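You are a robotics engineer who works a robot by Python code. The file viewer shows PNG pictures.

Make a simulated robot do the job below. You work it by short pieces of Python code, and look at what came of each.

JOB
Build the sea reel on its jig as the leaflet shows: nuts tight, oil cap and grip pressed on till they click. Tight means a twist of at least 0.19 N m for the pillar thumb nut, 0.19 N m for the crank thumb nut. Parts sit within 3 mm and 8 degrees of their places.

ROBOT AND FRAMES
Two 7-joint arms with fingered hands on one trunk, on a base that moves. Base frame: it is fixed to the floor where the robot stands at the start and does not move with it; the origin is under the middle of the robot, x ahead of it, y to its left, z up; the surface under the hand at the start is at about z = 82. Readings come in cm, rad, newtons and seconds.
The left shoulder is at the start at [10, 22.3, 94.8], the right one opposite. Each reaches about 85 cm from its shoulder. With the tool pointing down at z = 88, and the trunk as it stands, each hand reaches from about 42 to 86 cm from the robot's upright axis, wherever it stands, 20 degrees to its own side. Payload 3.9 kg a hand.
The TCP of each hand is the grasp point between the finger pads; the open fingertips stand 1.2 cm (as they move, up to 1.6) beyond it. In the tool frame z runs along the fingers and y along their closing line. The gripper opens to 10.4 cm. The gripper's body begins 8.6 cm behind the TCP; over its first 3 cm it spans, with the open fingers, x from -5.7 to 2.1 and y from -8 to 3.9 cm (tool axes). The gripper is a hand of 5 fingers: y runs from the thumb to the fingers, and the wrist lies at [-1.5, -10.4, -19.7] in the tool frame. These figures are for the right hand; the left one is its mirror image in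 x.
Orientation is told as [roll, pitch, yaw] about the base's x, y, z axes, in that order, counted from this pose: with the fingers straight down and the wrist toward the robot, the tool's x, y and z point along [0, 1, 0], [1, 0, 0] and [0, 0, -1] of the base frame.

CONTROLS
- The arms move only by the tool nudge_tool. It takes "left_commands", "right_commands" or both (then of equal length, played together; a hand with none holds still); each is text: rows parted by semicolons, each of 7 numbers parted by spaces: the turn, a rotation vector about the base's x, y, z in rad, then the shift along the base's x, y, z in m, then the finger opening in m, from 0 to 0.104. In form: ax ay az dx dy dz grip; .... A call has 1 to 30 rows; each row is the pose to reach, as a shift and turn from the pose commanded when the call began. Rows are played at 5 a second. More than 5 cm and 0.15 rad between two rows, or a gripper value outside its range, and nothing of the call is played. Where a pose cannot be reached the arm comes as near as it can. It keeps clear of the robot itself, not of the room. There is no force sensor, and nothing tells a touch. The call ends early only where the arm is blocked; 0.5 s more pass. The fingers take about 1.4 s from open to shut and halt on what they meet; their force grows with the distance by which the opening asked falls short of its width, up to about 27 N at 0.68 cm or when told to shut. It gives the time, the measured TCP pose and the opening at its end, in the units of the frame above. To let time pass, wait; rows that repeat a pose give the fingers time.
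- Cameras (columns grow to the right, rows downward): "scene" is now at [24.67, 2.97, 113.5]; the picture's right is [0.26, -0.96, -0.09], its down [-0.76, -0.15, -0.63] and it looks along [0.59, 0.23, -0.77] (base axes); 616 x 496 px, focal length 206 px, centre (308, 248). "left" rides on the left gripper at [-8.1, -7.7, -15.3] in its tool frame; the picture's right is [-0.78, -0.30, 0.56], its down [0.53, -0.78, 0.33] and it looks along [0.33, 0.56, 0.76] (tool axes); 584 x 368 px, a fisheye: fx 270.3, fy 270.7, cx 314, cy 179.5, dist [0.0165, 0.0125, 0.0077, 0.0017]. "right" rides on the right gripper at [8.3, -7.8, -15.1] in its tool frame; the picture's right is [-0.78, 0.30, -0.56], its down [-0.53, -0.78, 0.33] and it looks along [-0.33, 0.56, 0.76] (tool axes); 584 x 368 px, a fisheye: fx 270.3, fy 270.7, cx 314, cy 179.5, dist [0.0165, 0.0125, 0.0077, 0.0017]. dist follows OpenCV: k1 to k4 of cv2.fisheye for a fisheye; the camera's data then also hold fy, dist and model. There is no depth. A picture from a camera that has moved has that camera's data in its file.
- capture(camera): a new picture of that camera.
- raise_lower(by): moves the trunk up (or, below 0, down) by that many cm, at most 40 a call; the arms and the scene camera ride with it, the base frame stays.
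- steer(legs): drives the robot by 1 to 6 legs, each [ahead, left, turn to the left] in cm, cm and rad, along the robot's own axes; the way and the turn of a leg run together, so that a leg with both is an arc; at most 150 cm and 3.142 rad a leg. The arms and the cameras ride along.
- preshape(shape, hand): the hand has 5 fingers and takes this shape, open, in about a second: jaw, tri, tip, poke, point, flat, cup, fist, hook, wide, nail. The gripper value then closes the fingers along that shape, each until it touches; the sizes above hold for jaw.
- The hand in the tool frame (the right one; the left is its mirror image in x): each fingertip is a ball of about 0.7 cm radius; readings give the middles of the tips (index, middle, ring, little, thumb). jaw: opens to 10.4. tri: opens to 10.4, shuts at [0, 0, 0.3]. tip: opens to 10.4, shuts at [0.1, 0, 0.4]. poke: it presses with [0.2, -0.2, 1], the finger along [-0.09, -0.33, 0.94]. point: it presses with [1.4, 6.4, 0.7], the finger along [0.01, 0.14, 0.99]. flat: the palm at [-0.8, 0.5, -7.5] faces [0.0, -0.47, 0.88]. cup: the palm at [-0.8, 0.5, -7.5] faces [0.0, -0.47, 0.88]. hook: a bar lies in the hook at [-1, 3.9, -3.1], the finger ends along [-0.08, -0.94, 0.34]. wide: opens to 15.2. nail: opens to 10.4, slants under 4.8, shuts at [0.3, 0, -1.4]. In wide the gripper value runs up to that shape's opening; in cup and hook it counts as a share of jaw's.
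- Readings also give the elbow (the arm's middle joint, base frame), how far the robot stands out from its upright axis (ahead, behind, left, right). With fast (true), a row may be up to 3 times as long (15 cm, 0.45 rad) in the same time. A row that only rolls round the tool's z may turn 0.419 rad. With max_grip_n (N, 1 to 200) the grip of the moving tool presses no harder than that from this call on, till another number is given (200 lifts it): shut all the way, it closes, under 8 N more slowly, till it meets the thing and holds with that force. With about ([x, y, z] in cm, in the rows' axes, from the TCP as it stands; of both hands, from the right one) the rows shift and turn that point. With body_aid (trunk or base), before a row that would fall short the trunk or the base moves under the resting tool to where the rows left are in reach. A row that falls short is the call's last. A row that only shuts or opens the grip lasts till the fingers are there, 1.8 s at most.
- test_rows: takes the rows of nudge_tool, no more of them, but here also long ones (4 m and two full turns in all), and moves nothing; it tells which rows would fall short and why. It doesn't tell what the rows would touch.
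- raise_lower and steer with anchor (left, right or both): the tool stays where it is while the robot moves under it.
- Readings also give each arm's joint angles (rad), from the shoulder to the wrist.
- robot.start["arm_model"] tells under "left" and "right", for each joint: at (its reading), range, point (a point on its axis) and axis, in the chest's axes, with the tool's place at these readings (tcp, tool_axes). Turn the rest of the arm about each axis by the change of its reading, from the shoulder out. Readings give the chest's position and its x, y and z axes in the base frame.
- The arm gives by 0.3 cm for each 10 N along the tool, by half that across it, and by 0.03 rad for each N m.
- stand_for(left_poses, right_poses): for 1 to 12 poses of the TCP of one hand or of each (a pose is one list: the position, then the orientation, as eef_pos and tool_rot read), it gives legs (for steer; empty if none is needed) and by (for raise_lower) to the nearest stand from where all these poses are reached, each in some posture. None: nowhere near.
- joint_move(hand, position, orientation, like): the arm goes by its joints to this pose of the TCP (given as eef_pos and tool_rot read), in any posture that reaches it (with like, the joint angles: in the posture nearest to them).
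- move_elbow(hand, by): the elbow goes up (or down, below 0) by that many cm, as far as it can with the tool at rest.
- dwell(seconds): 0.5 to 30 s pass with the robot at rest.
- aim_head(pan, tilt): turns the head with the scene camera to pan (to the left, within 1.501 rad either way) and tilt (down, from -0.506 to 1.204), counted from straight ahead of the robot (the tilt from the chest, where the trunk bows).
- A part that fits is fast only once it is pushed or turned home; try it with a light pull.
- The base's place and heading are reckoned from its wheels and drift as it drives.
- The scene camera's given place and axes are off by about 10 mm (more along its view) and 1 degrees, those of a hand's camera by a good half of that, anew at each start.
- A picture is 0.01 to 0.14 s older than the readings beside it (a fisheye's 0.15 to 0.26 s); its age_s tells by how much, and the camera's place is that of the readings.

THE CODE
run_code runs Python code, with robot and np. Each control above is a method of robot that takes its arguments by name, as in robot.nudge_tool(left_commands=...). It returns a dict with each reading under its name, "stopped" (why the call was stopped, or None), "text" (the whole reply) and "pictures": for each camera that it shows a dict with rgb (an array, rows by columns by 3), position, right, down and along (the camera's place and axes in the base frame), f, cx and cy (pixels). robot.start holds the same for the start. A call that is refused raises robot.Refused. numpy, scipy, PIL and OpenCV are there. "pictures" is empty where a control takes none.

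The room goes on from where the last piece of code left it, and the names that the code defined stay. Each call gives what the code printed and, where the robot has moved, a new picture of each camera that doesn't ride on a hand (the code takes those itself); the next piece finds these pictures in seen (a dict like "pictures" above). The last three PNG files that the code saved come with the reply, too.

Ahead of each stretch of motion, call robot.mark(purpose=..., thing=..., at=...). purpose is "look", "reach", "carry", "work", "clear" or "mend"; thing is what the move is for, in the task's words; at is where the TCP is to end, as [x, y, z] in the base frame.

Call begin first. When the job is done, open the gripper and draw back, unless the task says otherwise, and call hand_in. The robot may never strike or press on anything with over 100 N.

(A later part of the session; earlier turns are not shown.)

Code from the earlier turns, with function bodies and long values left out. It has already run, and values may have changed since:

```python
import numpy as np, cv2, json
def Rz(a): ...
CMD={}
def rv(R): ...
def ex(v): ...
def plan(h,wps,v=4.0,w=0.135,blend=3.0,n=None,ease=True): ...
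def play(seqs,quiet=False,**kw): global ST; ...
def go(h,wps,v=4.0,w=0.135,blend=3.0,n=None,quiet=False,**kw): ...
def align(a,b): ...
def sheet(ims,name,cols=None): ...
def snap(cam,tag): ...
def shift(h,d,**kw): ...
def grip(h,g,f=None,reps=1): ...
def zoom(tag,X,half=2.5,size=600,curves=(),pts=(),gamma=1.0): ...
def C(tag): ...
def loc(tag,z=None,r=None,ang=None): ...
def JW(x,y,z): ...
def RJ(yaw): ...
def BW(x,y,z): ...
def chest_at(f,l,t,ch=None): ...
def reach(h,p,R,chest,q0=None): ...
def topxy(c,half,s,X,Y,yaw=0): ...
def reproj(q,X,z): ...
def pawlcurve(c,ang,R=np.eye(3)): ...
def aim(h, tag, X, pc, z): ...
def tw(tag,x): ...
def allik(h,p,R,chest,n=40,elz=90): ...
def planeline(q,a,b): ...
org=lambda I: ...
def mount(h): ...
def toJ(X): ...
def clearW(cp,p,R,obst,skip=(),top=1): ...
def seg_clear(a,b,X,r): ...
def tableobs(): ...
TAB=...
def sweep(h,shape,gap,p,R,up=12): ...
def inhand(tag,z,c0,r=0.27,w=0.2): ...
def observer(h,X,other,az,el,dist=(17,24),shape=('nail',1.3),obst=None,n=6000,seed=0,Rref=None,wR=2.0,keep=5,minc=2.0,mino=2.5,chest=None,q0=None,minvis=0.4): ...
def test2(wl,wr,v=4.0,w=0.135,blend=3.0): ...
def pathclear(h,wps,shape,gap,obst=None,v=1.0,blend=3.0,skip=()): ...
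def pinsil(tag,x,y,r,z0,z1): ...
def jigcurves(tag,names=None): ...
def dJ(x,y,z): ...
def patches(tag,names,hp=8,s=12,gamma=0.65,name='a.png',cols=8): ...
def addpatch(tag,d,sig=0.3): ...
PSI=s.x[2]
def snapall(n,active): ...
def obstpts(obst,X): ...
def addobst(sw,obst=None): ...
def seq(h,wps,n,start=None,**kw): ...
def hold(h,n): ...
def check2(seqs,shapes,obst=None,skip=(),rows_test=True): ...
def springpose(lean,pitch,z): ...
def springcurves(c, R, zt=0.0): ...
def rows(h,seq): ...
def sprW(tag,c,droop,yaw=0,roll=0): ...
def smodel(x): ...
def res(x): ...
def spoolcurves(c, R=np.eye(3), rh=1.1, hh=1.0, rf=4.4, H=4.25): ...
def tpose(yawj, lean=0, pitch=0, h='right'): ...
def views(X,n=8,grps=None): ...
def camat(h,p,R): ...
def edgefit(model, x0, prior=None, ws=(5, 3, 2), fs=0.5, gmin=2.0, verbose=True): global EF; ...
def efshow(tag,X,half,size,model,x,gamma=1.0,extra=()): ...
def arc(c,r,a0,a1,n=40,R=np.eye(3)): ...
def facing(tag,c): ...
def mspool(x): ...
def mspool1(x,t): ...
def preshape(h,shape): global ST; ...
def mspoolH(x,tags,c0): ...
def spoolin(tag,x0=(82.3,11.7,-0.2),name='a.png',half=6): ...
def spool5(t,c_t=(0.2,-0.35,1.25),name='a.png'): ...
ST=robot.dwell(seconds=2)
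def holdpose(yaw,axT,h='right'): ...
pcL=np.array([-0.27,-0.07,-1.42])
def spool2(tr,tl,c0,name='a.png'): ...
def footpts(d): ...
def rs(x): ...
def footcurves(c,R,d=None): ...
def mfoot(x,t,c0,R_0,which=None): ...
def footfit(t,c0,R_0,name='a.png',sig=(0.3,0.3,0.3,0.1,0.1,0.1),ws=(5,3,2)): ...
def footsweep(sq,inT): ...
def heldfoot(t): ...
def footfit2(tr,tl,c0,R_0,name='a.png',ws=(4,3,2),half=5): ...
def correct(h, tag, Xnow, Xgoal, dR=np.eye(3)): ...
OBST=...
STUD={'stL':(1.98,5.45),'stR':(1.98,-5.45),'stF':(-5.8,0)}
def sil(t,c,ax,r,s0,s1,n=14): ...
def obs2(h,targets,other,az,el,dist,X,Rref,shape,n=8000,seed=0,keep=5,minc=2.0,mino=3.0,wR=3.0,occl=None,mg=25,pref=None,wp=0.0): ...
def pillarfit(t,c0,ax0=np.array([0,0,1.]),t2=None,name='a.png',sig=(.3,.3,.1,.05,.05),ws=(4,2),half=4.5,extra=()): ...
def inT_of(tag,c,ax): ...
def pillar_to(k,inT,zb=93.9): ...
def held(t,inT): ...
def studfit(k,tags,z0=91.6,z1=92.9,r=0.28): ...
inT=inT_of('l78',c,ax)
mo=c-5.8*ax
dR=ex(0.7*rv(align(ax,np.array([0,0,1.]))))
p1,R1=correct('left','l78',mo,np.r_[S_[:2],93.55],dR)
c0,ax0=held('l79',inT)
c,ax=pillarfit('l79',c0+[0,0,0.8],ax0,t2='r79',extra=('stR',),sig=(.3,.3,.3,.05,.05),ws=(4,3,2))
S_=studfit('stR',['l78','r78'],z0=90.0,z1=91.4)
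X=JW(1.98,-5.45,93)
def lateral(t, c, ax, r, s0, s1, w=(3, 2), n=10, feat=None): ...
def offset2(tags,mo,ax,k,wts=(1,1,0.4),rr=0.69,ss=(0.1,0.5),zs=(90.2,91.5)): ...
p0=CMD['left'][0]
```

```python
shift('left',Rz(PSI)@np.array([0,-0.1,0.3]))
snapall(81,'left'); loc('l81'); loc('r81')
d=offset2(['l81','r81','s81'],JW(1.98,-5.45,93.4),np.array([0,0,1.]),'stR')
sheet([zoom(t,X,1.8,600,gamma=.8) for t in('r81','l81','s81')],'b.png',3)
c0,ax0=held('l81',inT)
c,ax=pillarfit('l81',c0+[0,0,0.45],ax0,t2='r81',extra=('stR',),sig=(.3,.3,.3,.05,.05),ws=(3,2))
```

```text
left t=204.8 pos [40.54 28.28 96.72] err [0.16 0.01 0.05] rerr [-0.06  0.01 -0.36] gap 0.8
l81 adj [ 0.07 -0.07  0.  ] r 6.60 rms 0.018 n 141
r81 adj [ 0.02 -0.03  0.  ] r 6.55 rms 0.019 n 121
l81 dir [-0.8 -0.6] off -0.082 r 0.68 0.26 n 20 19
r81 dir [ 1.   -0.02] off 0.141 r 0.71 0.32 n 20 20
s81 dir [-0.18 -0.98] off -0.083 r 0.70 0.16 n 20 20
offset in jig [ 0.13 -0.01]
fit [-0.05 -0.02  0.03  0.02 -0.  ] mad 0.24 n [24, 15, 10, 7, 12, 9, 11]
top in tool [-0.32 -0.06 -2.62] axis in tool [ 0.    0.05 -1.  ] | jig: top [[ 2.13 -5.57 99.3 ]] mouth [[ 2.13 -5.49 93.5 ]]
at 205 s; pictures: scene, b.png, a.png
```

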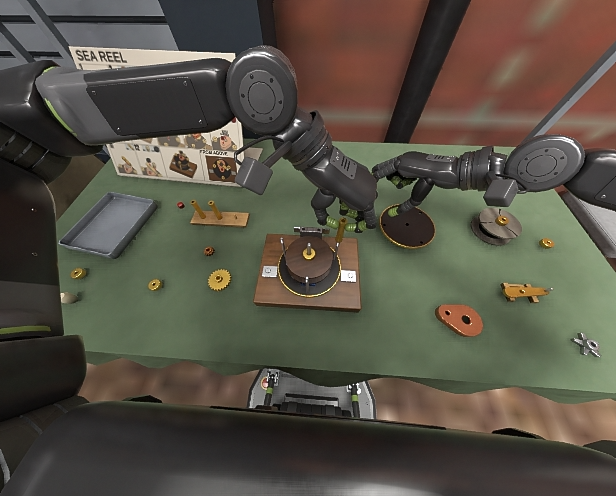

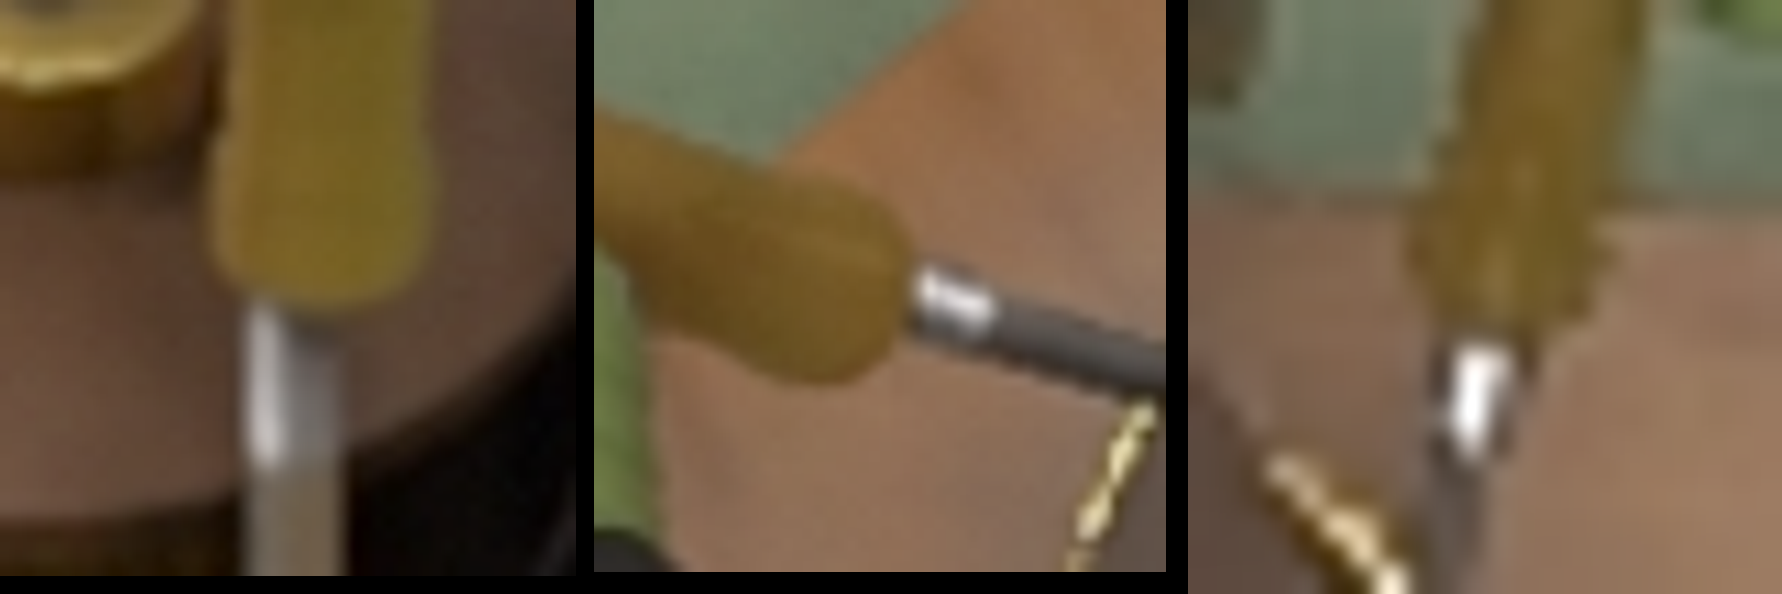

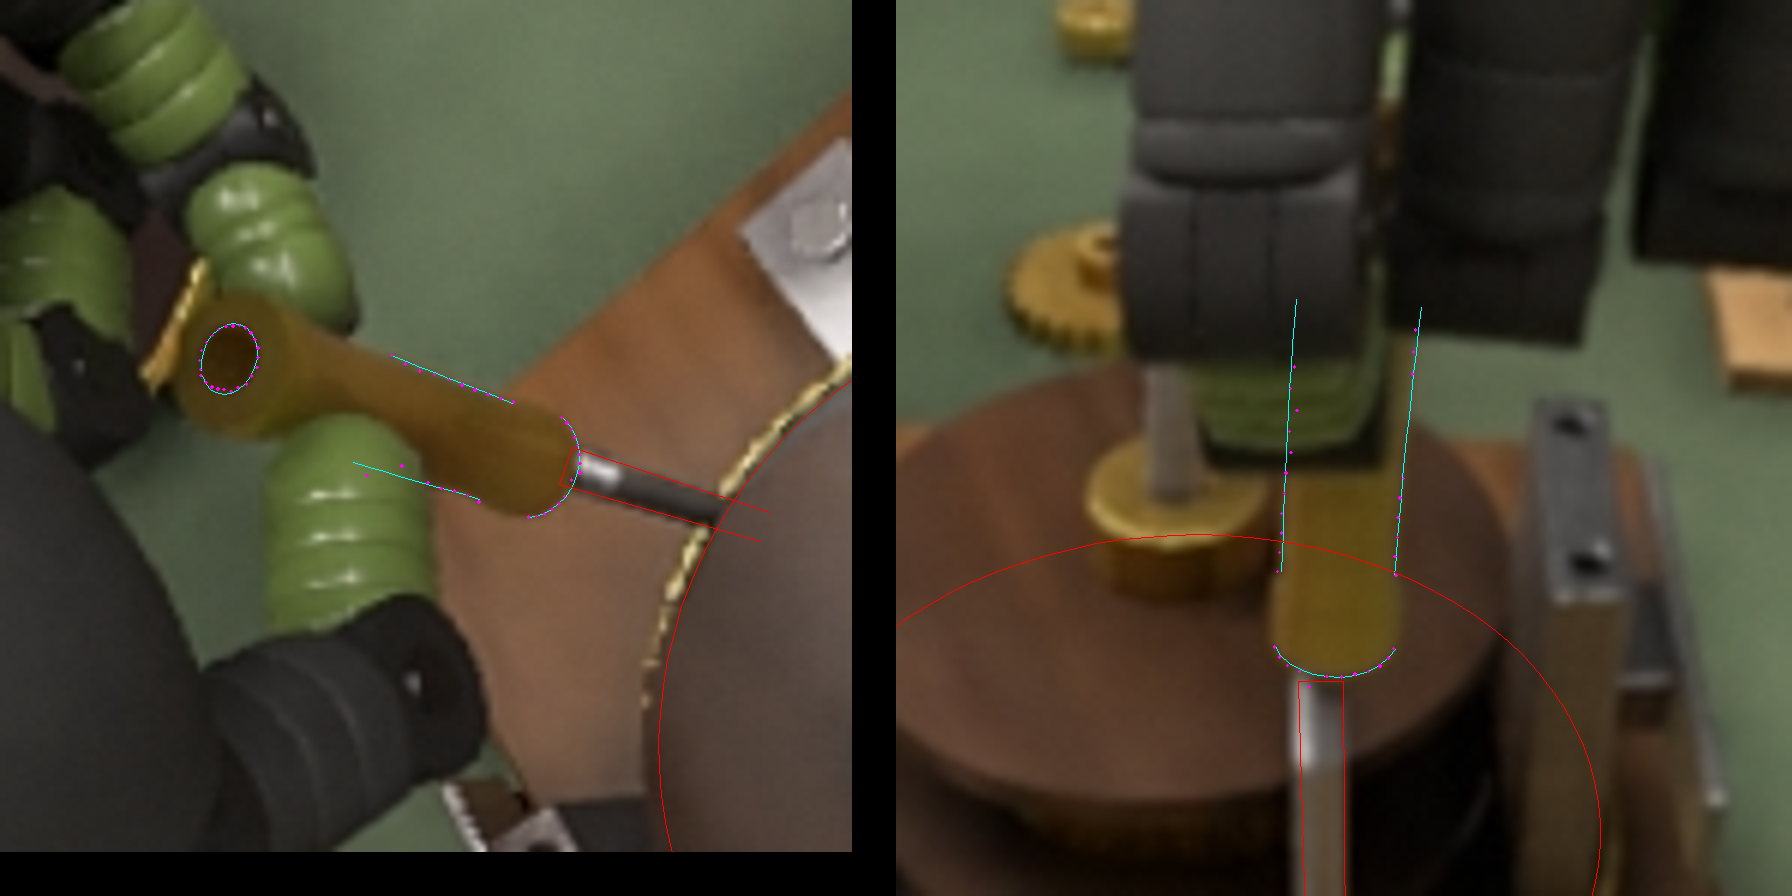

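```python
inT=inT_of('l81',c,ax)
p0,R_0=CMD['left']; dd=Rz(PSI)@np.array([-0.1,0.0,0])
play({'left':[(p0+dd+[0,0,-0.1],R_0,0),(p0+dd+[0,0,-0.4],R_0,0),(p0+dd+[0,0,-0.75],R_0,0)]})
snapall(82,'left'); loc('l82'); loc('r82')
c0,ax0=held('l82',inT)
c,ax=pillarfit('l82',c0,ax0,t2='r82',extra=('stR',),sig=(.3,.3,.3,.05,.05),ws=(4,3,2))
d=offset2(['l82','r82','s82'],c-5.8*ax,ax,'stR',zs=(89.8,91))
```

```text
left t=205.8 pos [40.39 28.15 95.89] err [ 0.1  -0.1  -0.03] rerr [-0.06  0.01 -0.24] gap 0.8
l82 adj [ 0.02 -0.05  0.  ] r 6.57 rms 0.025 n 128
r82 adj [ 0.02 -0.05  0.  ] r 6.56 rms 0.024 n 114
fit [-0.03  0.03  0.05 -0.   -0.  ] mad 0.22 n [24, 16, 10, 8, 11, 8, 9]
top in tool [-0.35 -0.09 -2.67] axis in tool [-0.    0.05 -1.  ] | jig: top [[ 1.91 -5.49 98.6 ]] mouth [[ 1.92 -5.41 92.8 ]]
l82 dir [-0.79 -0.61] off 0.031 r 0.69 0.27 n 20 20
r82 dir [ 1.   -0.02] off -0.061 r 0.71 0.32 n 20 20
s82 dir [-0.18 -0.98] off 0.009 r 0.68 0.28 n 20 16
offset in jig [-0.06  0.02]
at 206 s; pictures: scene, a.png
```

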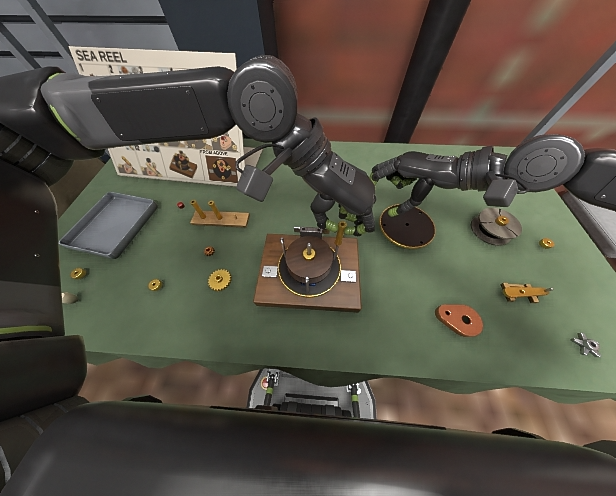

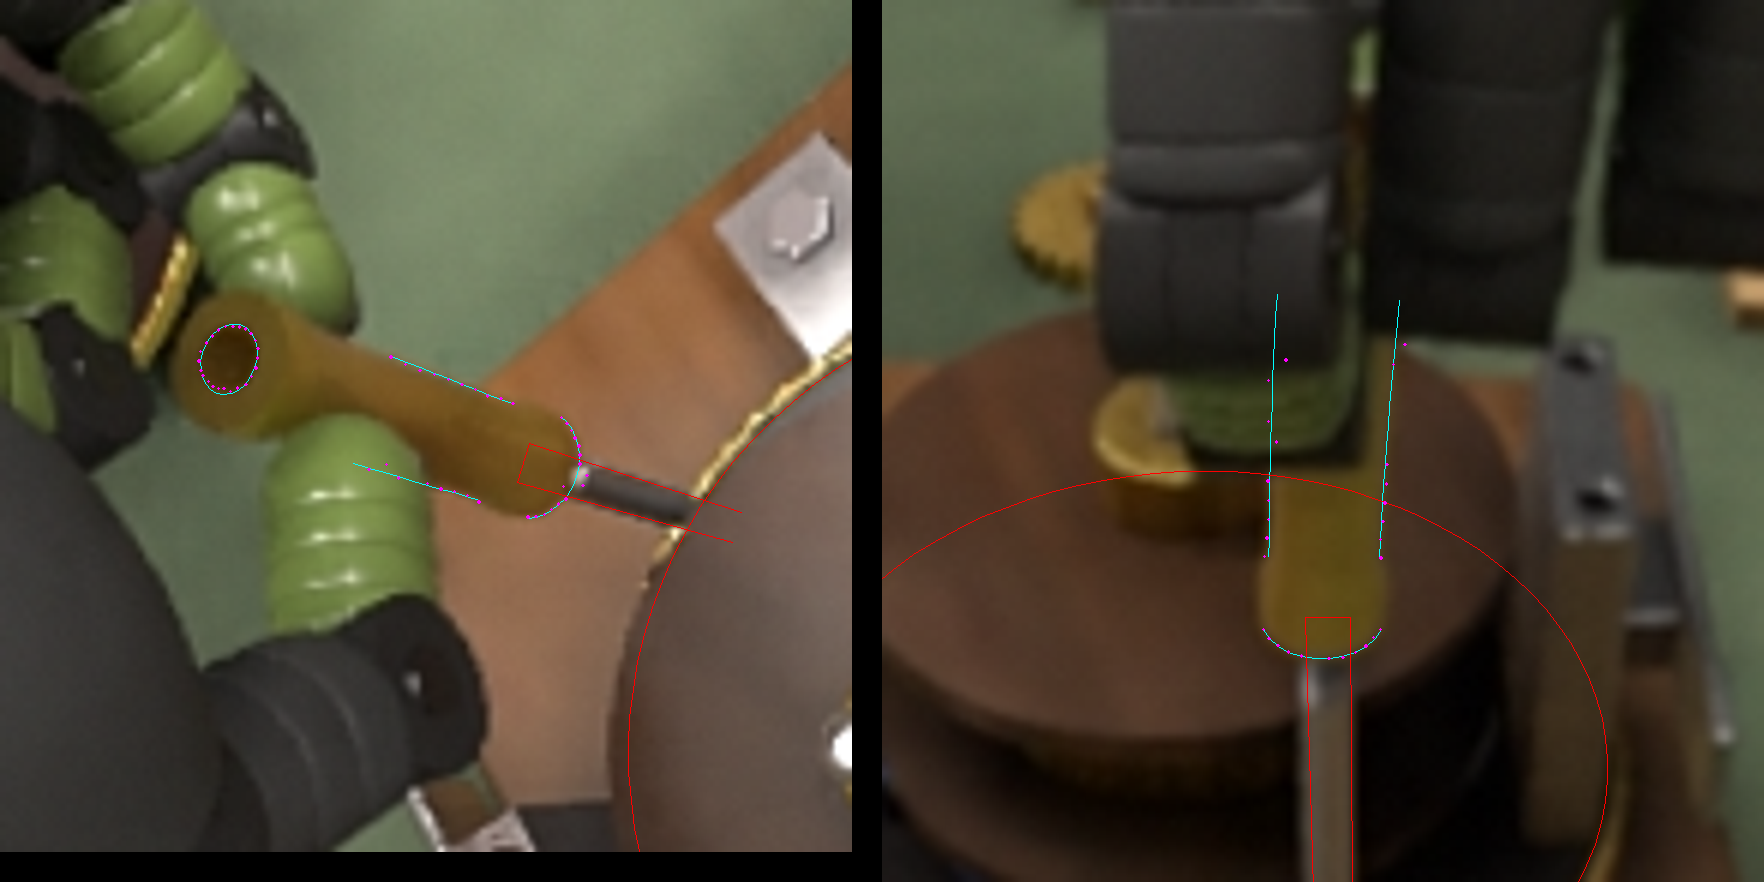

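```python
robot.mark(purpose='carry',thing='pillar',at=list(map(float,CMD['left'][0]+[0,0,-5.9])))
shift('left',Rz(PSI)@np.array([0.04,0.03,-5.9]),v=0.8)
robot.mark(purpose='clear',thing='pillar',at=list(map(float,CMD['left'][0]+[0,0,4])))
grip('left',2.3)
snapall(83,'left'); loc('l83'); loc('r83')
def pilcurves(k): return [(arc(JW(*STUD[k],z),0.69,0,360,24),'cyan') for z in (85.7,91.5)]
sheet([zoom(t,JW(1.98,-5.45,89),5,800,gamma=.8,curves=pilcurves('stR')) for t in('r83','l83')],'a.png')
```

```text
left t=207.9 pos [40.36 28.25 89.97] err [ 0.04 -0.04 -0.05] rerr [-0.06  0.01 -0.24] gap 0.76
left t=209.5 pos [40.35 28.25 90.  ] err [ 0.03 -0.04 -0.02] rerr [-0.06  0.01 -0.24] gap 2.31
tips [-0.23, 1.93, -1.33] [-0.29, -1.96, -1.55]
l83 adj [ 0.05 -0.06  0.  ] r 6.59 rms 0.048 n 102
r83 adj [ 0.02 -0.03  0.  ] r 6.56 rms 0.019 n 102
at 209 s; pictures: scene, a.png
```

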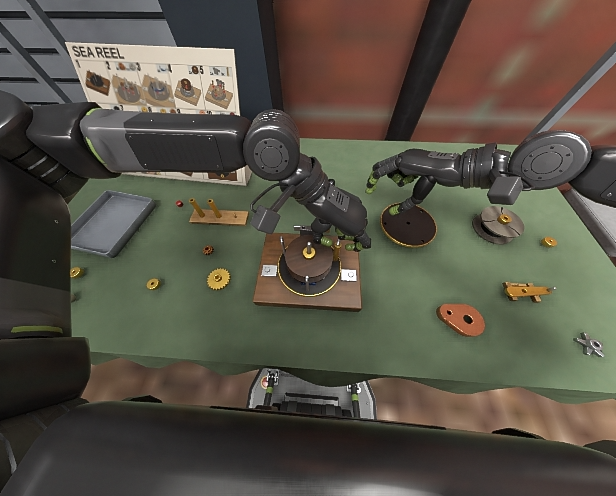

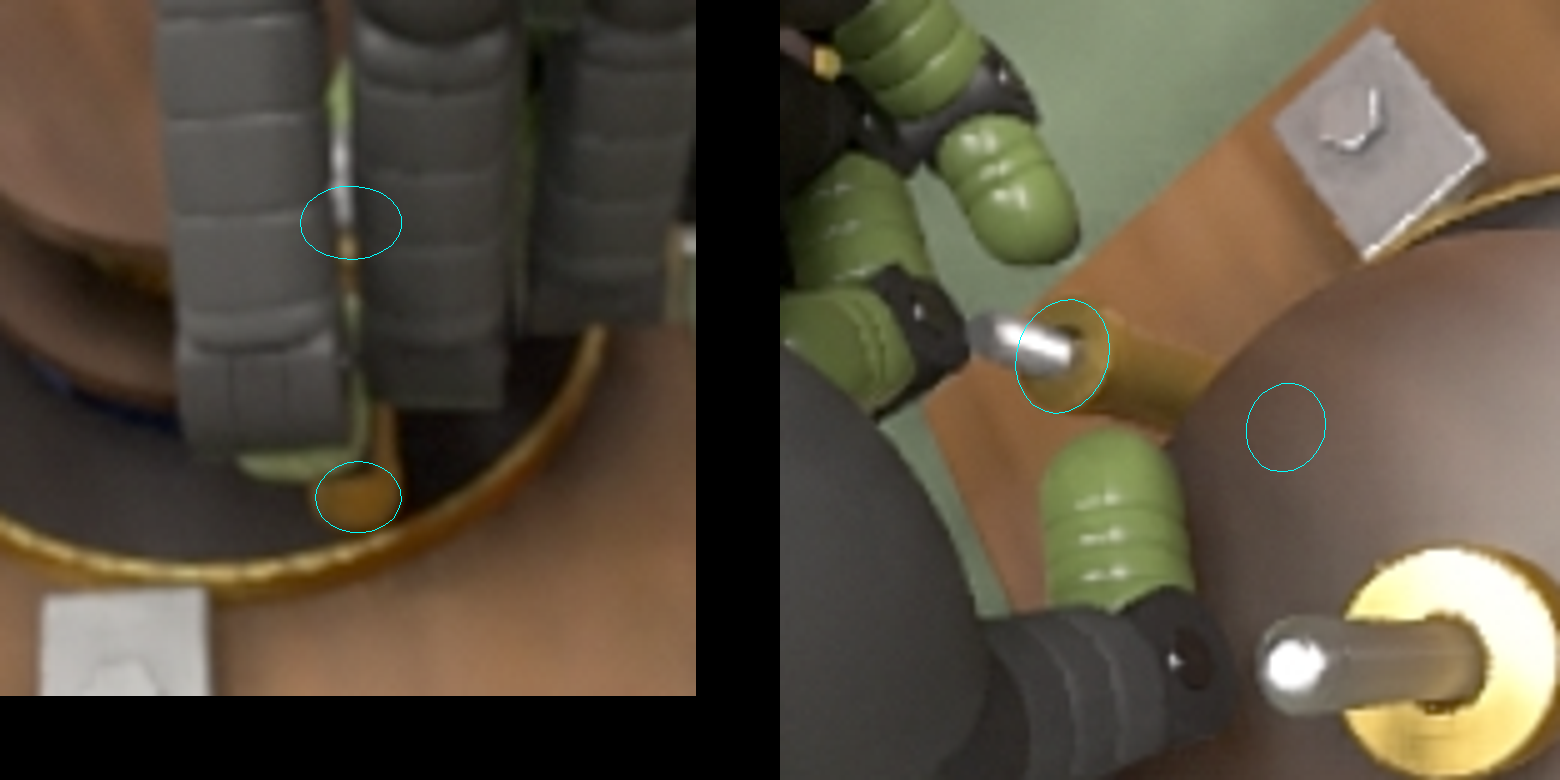

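```python
OBST+= [('pilR',1.98,-5.45,0.69,85,91.5)]
def to_pillar(P_,yaw,key,lift=4.6):
    RL=tpose(yaw,0,h='left'); pg=P_-[0,0,0.75]-RL@pcL; p0,R_0=CMD['left']
    s1=plan('left',[(p0+[0,0,lift],R_0,2.3)],v=1.6,ease=False)
    d=(pg-p0); d[2]=0; d/=np.linalg.norm(d)
    s2=seq('left',[(s1[-1][0]+d*4+[0,0,1.2],ex(0.15*rv(RL@R_0.T))@R_0,2.4),(pg-d*3+[0,0,6],RL,2.5),(pg+[0,0,2.6],RL,2.5)],None,start=s1[-1],v=3.6,w=0.11,blend=2)
    s3=seq('left',[(pg,RL,2.5)],None,start=s2[-1],v=0.9,ease=False)
    sL=s1+s2+s3; check2({'left':sL},{'left':('nail',2.4),'right':('tri',5)},skip=(key,))
    return sL,pg
P2=np.array([47.0,60.5,88.69])
sL,pg=to_pillar(P2,-130,'p2')
robot.mark(purpose='reach',thing='pillar',at=list(map(float,pg)))
play({'left':sL})
snap('left','l84')
c,ax=pillarfit('l84',P2,sig=(.3,.3,.1,.003,.003),ws=(6,4,2))
```

```text
17 rows {'left': (0.5, 'pilR', 'ttip', 0), 'right': (99,), 'both': (7.1, 0)}
every row is in reach
left t=214.1 pos [47.21 60.19 86.48] err [ 0.01 -0.11 -0.04] rerr [-0.11 -0.07 -0.27] gap 2.31
fit [-0.03 -0.16 -0.01  0.   -0.  ] mad 0.24 n [24, 16, 10, 10]
top in tool [-0.29  0.02 -2.19] axis in tool [ 0.  0. -1.] | jig: top [[13.94 24.9  88.68]] mouth [[13.95 24.91 82.88]]
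at 214 s; pictures: scene, a.png
```

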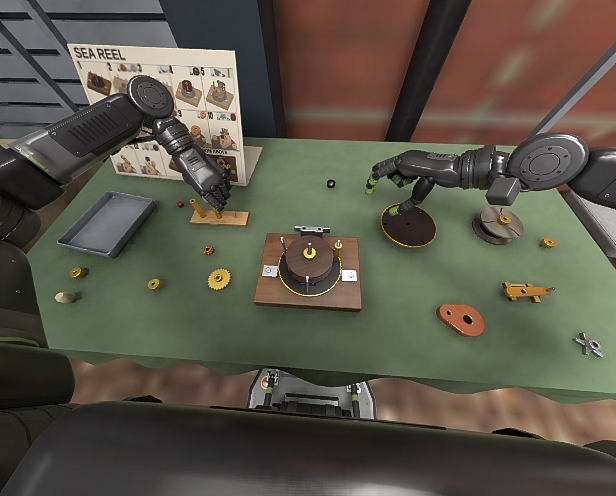

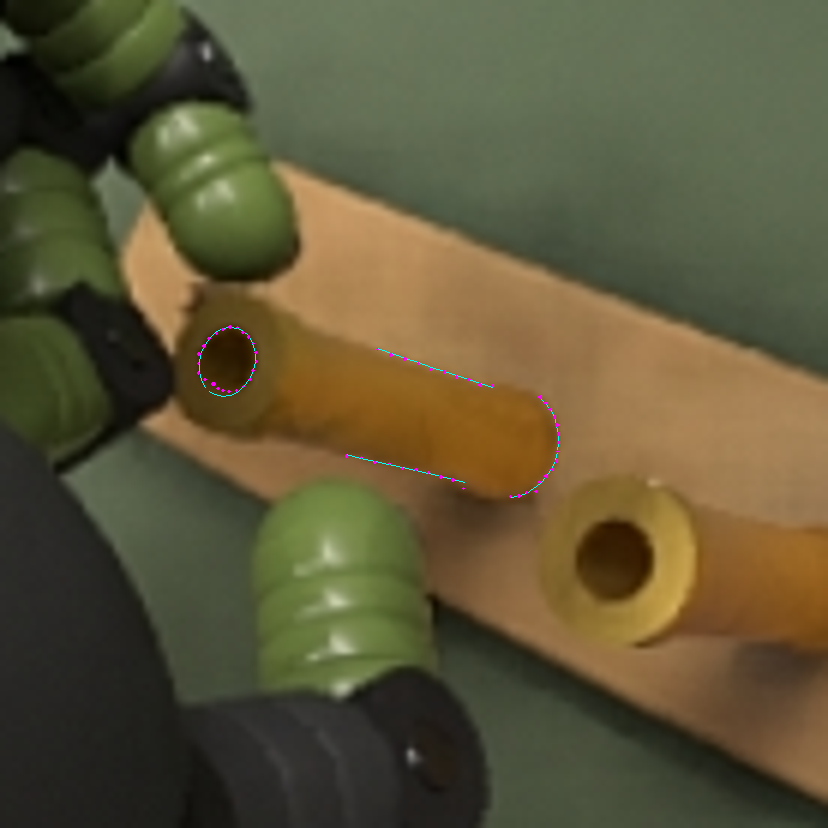

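```python
grip('left',0,6,reps=2)
robot.mark(purpose='carry',thing='pillar',at=list(map(float,JW(-5.8,0,90.0))))
shift('left',[0,0,3.6],v=0.9)
snap('left','l85')
c,ax=pillarfit('l85',tw('l85',[-0.28,-0.03,-2.15]),ws=(7,4,2),name=None)
inT=inT_of('l85',c,ax); TAB.pop('p2',None)
assert 0.6<ST['left_finger_gap']<1.2 and abs(inT[0][2]+2.15)<0.3
sL=pillar_to('stF',inT,zb=93.65)
play({'left':sL})
snapall(86,'left'); loc('l86'); loc('r86')
c,ax=pillarfit('l86',*held('l86',inT),t2='r86',extra=('stF',),sig=(.3,.3,.15,.05,.05))
d=offset2(['l86','r86','s86'],c-5.8*ax,ax,'stF')
```

```text
left t=215.4 pos [47.2  60.17 86.47] err [ 0.   -0.13 -0.05] rerr [-0.11 -0.07 -0.27] gap 0.82
tips [-0.32, 1.03, -1.37] [-0.28, -1.33, -1.48]
left t=217.0 pos [47.24 60.17 90.09] err [ 0.04 -0.13 -0.03] rerr [-0.11 -0.07 -0.27] gap 0.66
fit [-0.06  0.04 -0.04  0.04 -0.04] mad 0.20 n [24, 16, 8, 6]
top in tool [-0.35 -0.04 -2.12] axis in tool [-0.01  0.06 -1.  ] | jig: top [[13.93 24.91 92.14]] mouth [[14.2  25.12 86.35]]
(2.19, 'stL', 'part')
13 rows {'left': (3.14, 'p3', 'ttip', 0), 'right': (99,), 'both': (15.6, 12)}
every row is in reach
left t=220.2 pos [31.91 32.26 97.3 ] err [ 0.05 -0.1  -0.04] rerr [ 0.1  -0.18 -0.18] gap 0.68
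l86 adj [-0.07 -0.04  0.  ] r 6.57 rms 0.012 n 105
r86 adj [ 0.03 -0.06  0.  ] r 6.56 rms 0.021 n 122
fit [-0.03  0.17  0.16 -0.02  0.02] mad 0.42 n [24, 16, 10, 6, 11, 14, 14]
top in tool [-0.4  -0.19 -2.29] axis in tool [ 0.01  0.04 -1.  ] | jig: top [[-5.81 -0.   99.61]] mouth [[-5.92 -0.09 93.81]]
l86 dir [-0.86 -0.51] off 0.265 r 0.74 0.33 n 20 16
r86 dir [0.95 0.33] off -0.166 r 0.66 0.25 n 20 19
s86 dir [ 0.11 -0.99] off 0.176 r 0.68 0.19 n 20 18
offset in jig [-0.13 -0.23]
at 220 s; pictures: scene, a.png
```

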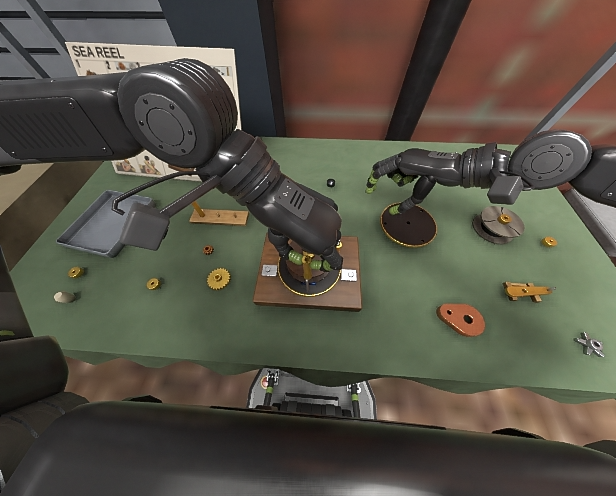

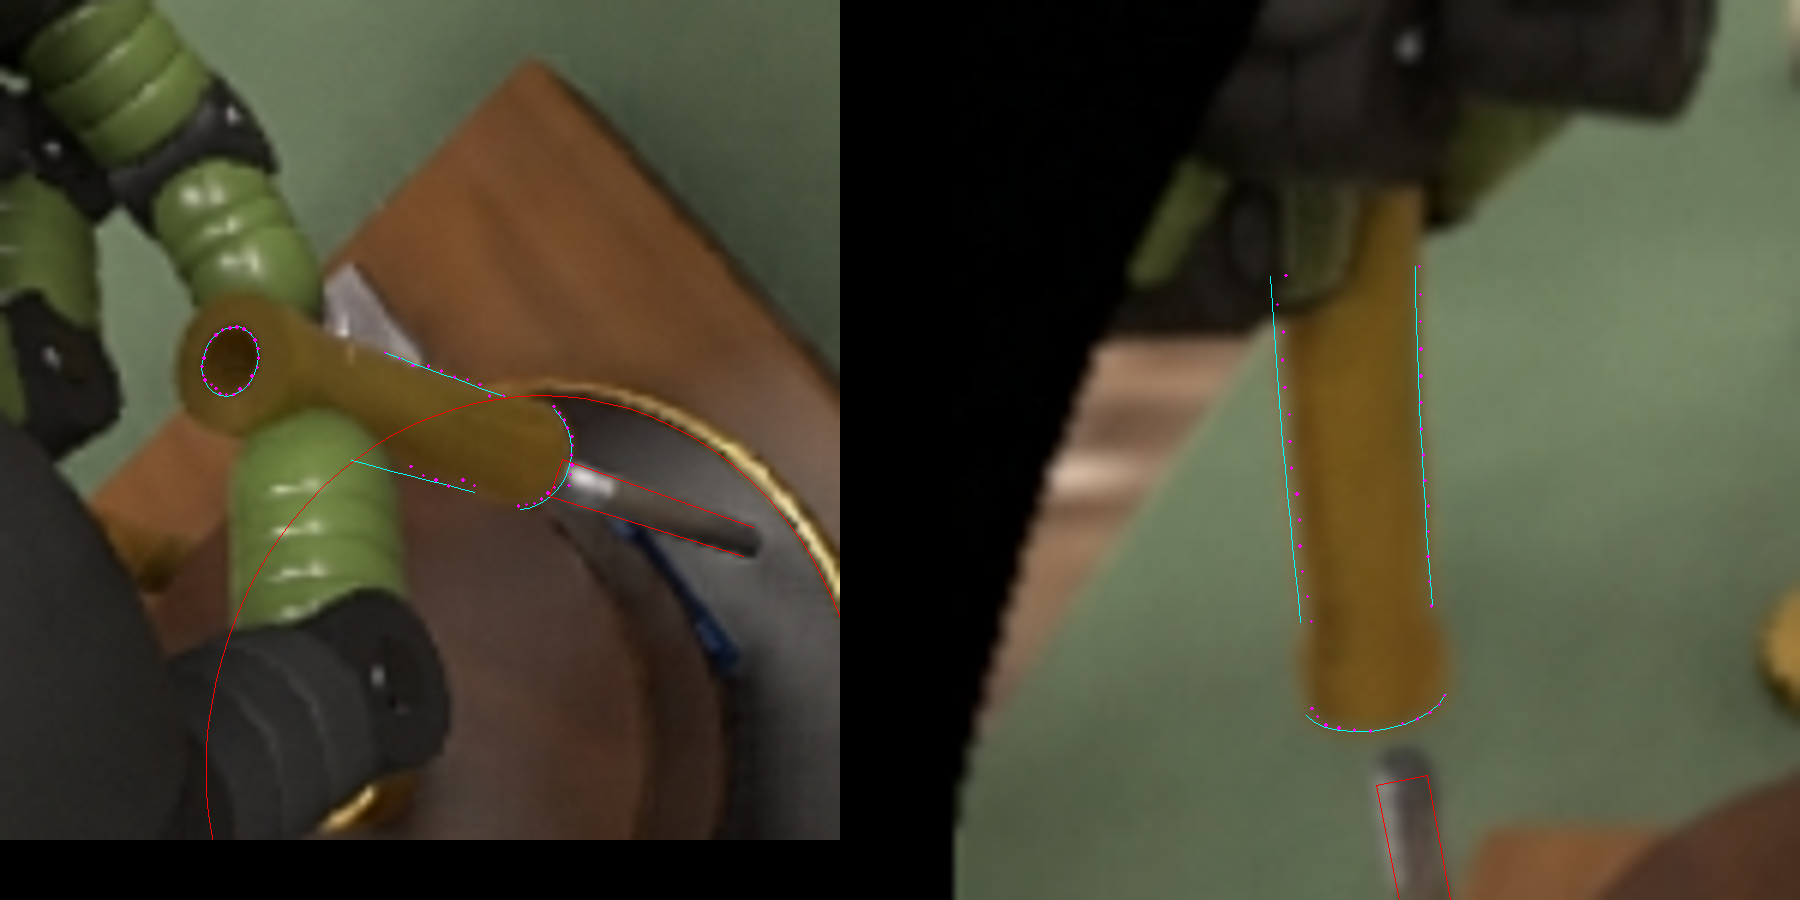

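```python
inT=inT_of('l86',c,ax)
p0,R_0=CMD['left']; dd=Rz(PSI)@np.array([0.12,0.17,0])
play({'left':[(p0+dd*0.7+[0,0,-0.15],R_0,0),(p0+dd+[0,0,-0.3],R_0,0)]})
snapall(87,'left'); loc('l87'); loc('r87')
c,ax=pillarfit('l87',*held('l87',inT),t2='r87',extra=('stF',),sig=(.3,.3,.15,.05,.05),name=None)
d=offset2(['l87','r87','s87'],c-5.8*ax,ax,'stF')
X=JW(-5.8,0,93.2); sheet([zoom(t,X,1.8,600,gamma=.8) for t in('r87','l87','s87')],'b.png',3)
```

```text
left t=221.0 pos [32.08 32.37 97.15] err [ 0.13 -0.18  0.11] rerr [ 0.1  -0.18 -0.35] gap 0.68
l87 adj [-0.14  0.02  0.  ] r 6.62 rms 0.014 n 110
r87 adj [ 0.04 -0.07  0.  ] r 6.57 rms 0.018 n 119
fit [ 0.06 -0.08 -0.12  0.   -0.  ] mad 0.31 n [24, 16, 8, 7, 11, 14, 13]
top in tool [-0.33 -0.13 -2.17] axis in tool [ 0.01  0.04 -1.  ] | jig: top [[-5.62  0.19 99.29]] mouth [[-5.72  0.1  93.49]]
l87 dir [-0.86 -0.5 ] off -0.054 r 0.71 0.34 n 20 15
r87 dir [0.95 0.32] off 0.081 r 0.64 0.24 n 20 20
s87 dir [ 0.12 -0.99] off -0.025 r 0.73 0.25 n 20 20
offset in jig [0.07 0.02]
at 221 s; pictures: scene, b.png
```

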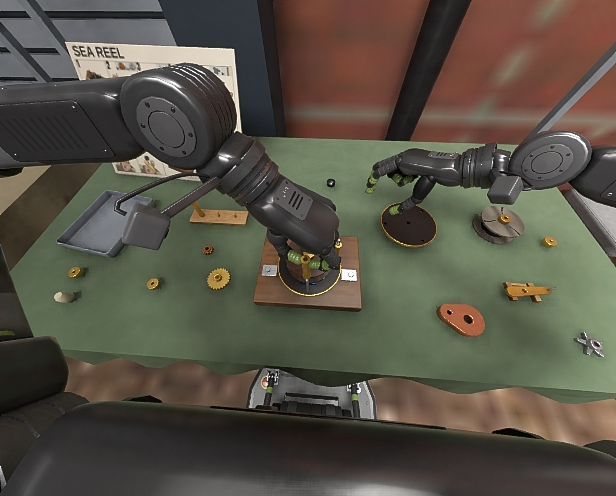

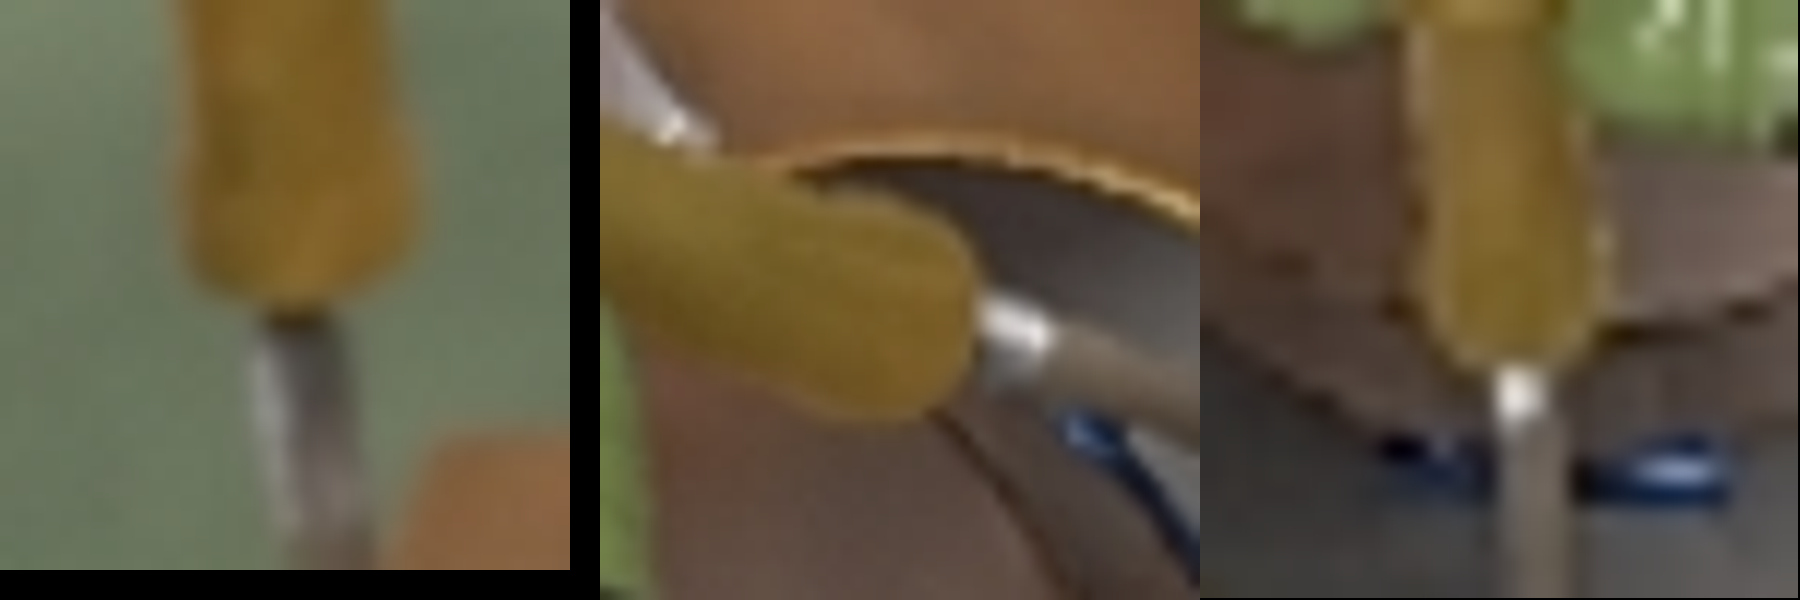

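```python
inT=inT_of('l87',c,ax)
p0,R_0=CMD['left']; dd=Rz(PSI)@np.array([-0.05,-0.02,0])
play({'left':[(p0+dd+[0,0,-0.15],R_0,0),(p0+dd+[0,0,-0.45],R_0,0),(p0+dd+[0,0,-0.8],R_0,0)]})
snapall(88,'left'); loc('l88'); loc('r88')
c,ax=pillarfit('l88',*held('l88',inT),t2='r88',extra=('stF',),sig=(.3,.3,.3,.05,.05),ws=(4,3,2))
d=offset2(['l88','r88','s88'],c-5.8*ax,ax,'stF',zs=(89.8,91))
```

```text
left t=222.0 pos [31.94 32.48 96.23] err [ 0.04 -0.04 -0.01] rerr [ 0.11 -0.06 -0.18] gap 0.68
l88 adj [ 0.08 -0.12  0.  ] r 6.54 rms 0.012 n 105
r88 adj [ 0.04 -0.08  0.  ] r 6.57 rms 0.019 n 119
fit [-0.13  0.15  0.23 -0.01 -0.  ] mad 0.38 n [24, 16, 8, 8, 11, 14, 14]
top in tool [-0.48 -0.25 -2.4 ] axis in tool [ 0.    0.03 -1.  ] | jig: top [[-5.67  0.17 98.61]] mouth [[-5.76  0.03 92.82]]
l88 dir [-0.87 -0.5 ] off -0.026 r 0.70 0.28 n 20 20
r88 dir [0.95 0.32] off -0.010 r 0.66 0.23 n 20 19
s88 dir [ 0.11 -0.99] off -0.008 r 0.69 0.28 n 20 20
offset in jig [-0.    0.03]
at 222 s; pictures: scene, a.png
```

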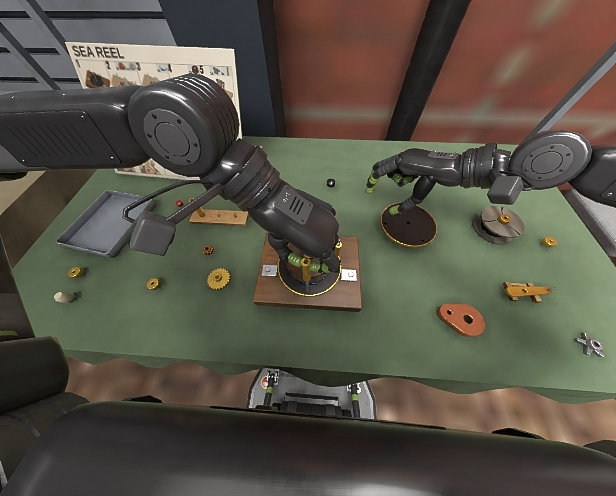

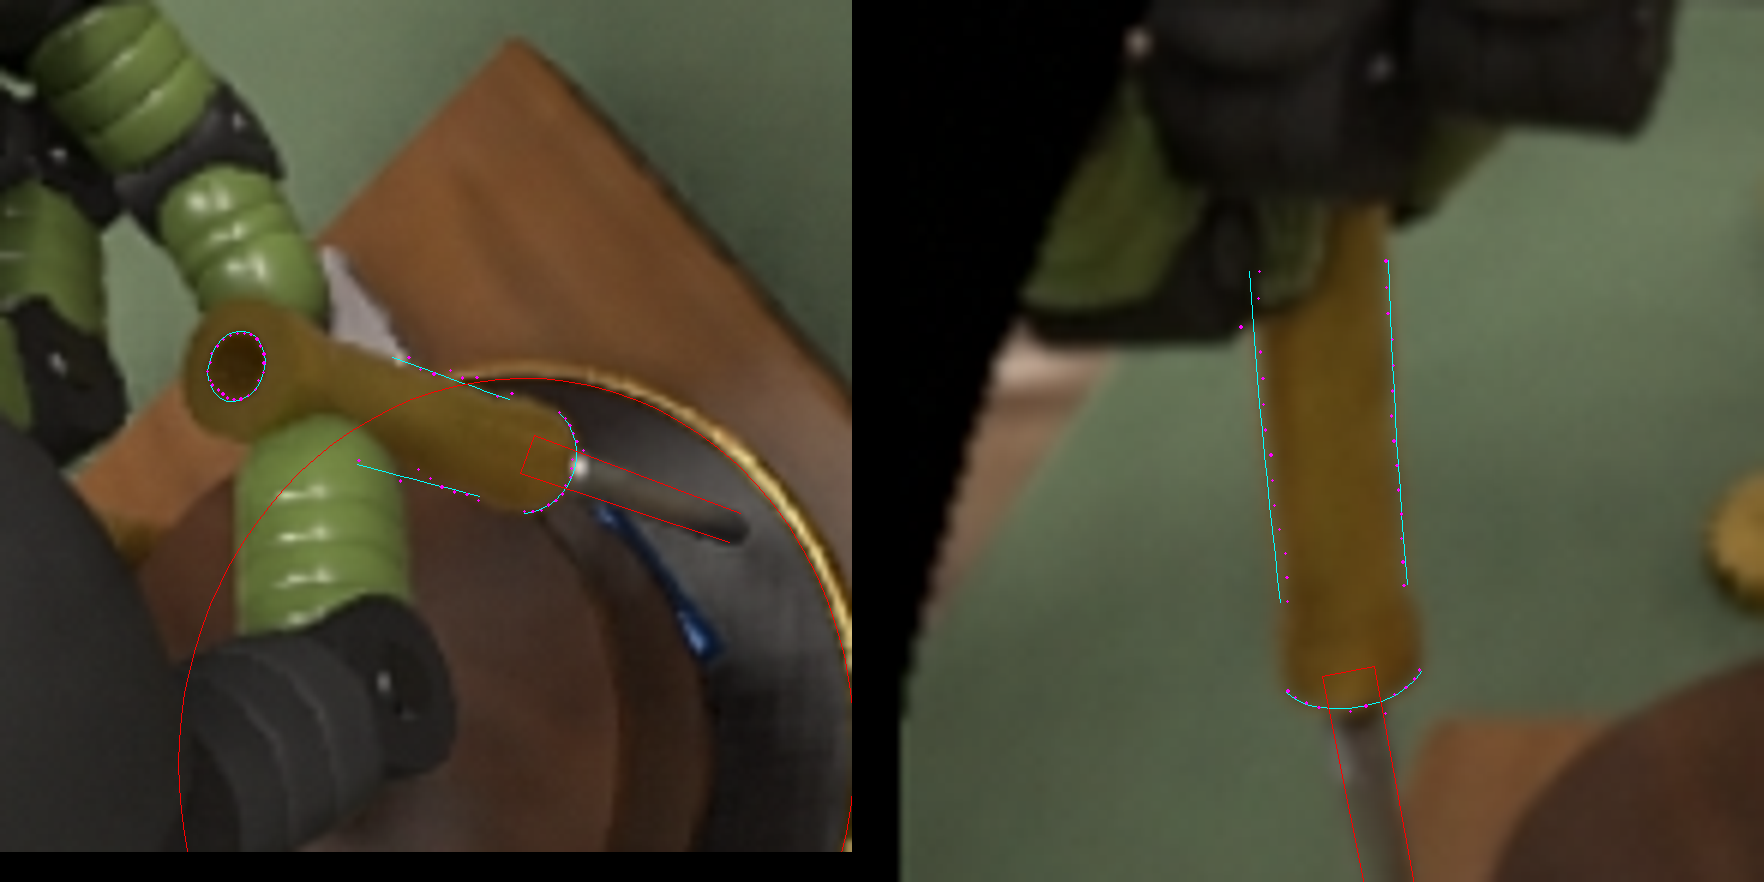

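```python
p0,R_0=CMD['left']; dd=Rz(PSI)@np.array([-0.07,-0.11,0])
go('left',[(p0+dd+[0,0,-1.5],),(p0+dd+[0,0,-6.3],)],v=0.8,blend=0.5)
robot.mark(purpose='clear',thing='pillar',at=list(map(float,CMD['left'][0]+[0,0,4])))
grip('left',2.3)
snapall(89,'left'); loc('l89'); loc('r89')
sheet([zoom(t,JW(-5.8,0,89),5,800,gamma=.8,curves=pilcurves('stF')+pilcurves('stR')) for t in('r89','l89')],'a.png')
```

```text
left t=224.6 pos [31.84 32.14 90.01] err [-0.01 -0.26  0.07] rerr [ 0.1  -0.18 -0.35] gap 0.68
left t=226.1 pos [31.84 32.14 90.03] err [-0.01 -0.26  0.09] rerr [ 0.1  -0.18 -0.35] gap 2.28
tips [-0.21, 1.86, -1.46] [-0.18, -1.89, -1.48]
l89 adj [0.01 0.05 0.  ] r 6.62 rms 0.012 n 110
r89 adj [ 0.03 -0.07  0.  ] r 6.57 rms 0.019 n 122
at 226 s; pictures: scene, a.png
```

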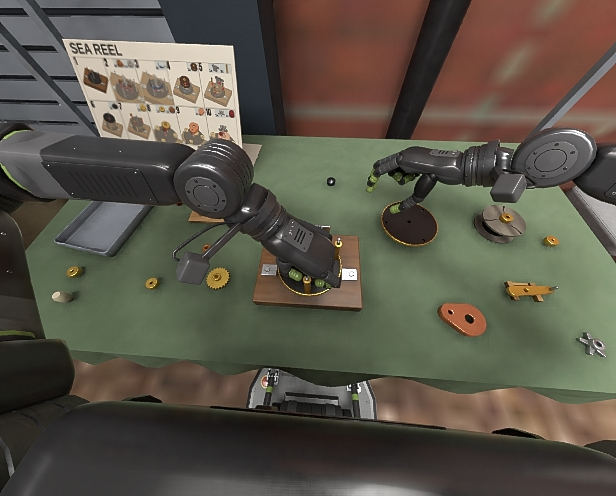

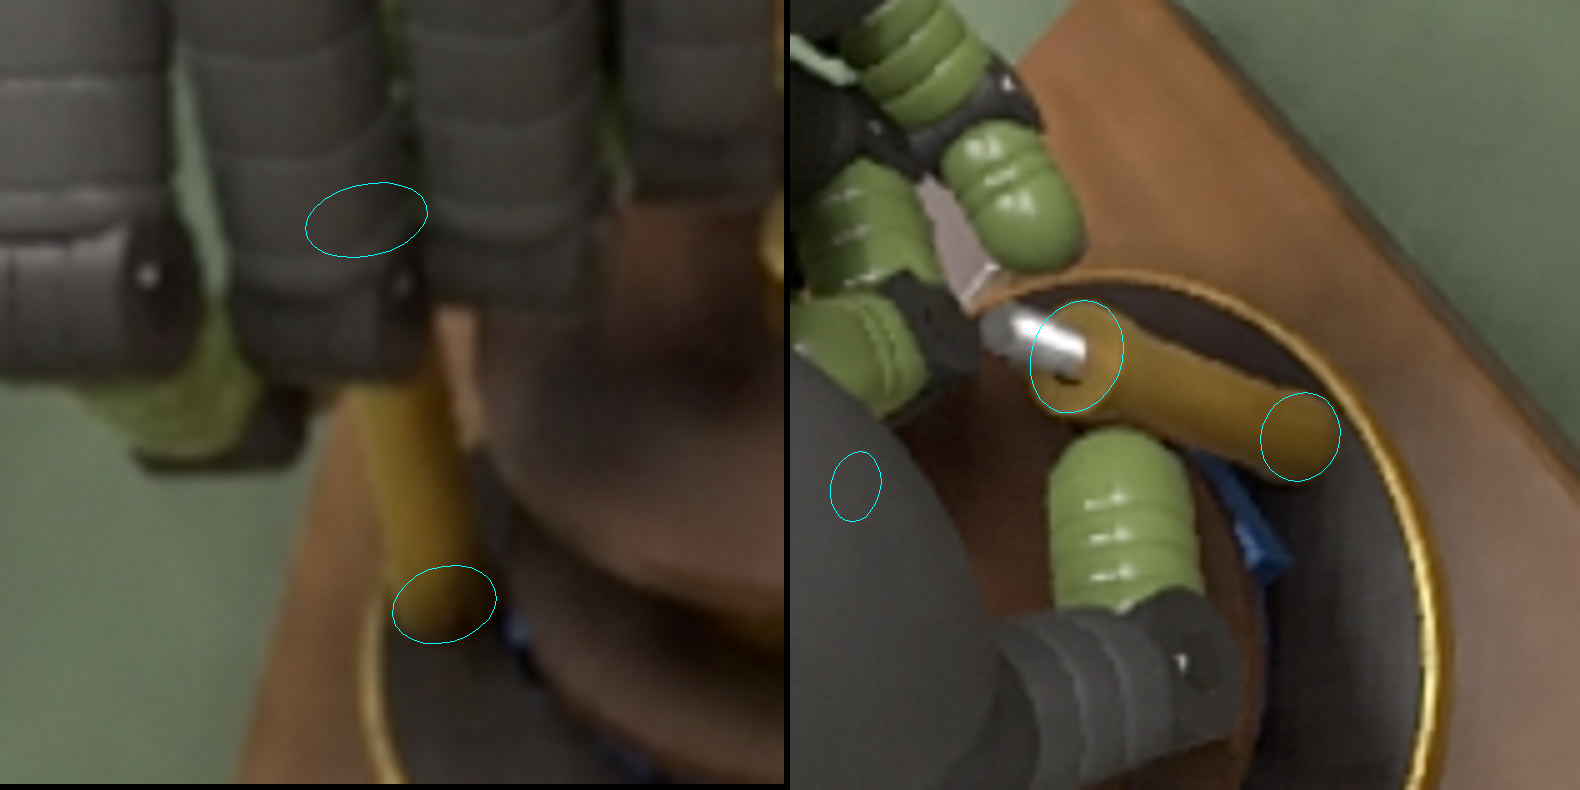

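```python
OBST+= [('pilF',-5.8,0,0.69,85,91.5)]
P3=np.array([46.26,64.88,88.69])
sL,pg=to_pillar(P3,-100,'p3')
robot.mark(purpose='reach',thing='pillar',at=list(map(float,pg)))
play({'left':sL})
snap('left','l90')
c,ax=pillarfit('l90',P3,sig=(.3,.3,.1,.003,.003),ws=(6,4,2))
```

```text
18 rows {'left': (0.52, 'pilF', 'ttip', 0), 'right': (99,), 'both': (16.1, 2)}
every row is in reach
left t=230.1 pos [46.58 64.75 86.53] err [ 0.05 -0.06  0.01] rerr [-0.06  0.06 -0.13] gap 2.48
fit [-0.07  0.05 -0.17 -0.   -0.  ] mad 0.24 n [24, 16, 10, 10]
top in tool [-0.43 -0.19 -2.07] axis in tool [-0.  0. -1.] | jig: top [[13.92 29.56 88.52]] mouth [[13.93 29.56 82.72]]
at 230 s; pictures: scene, a.png
```

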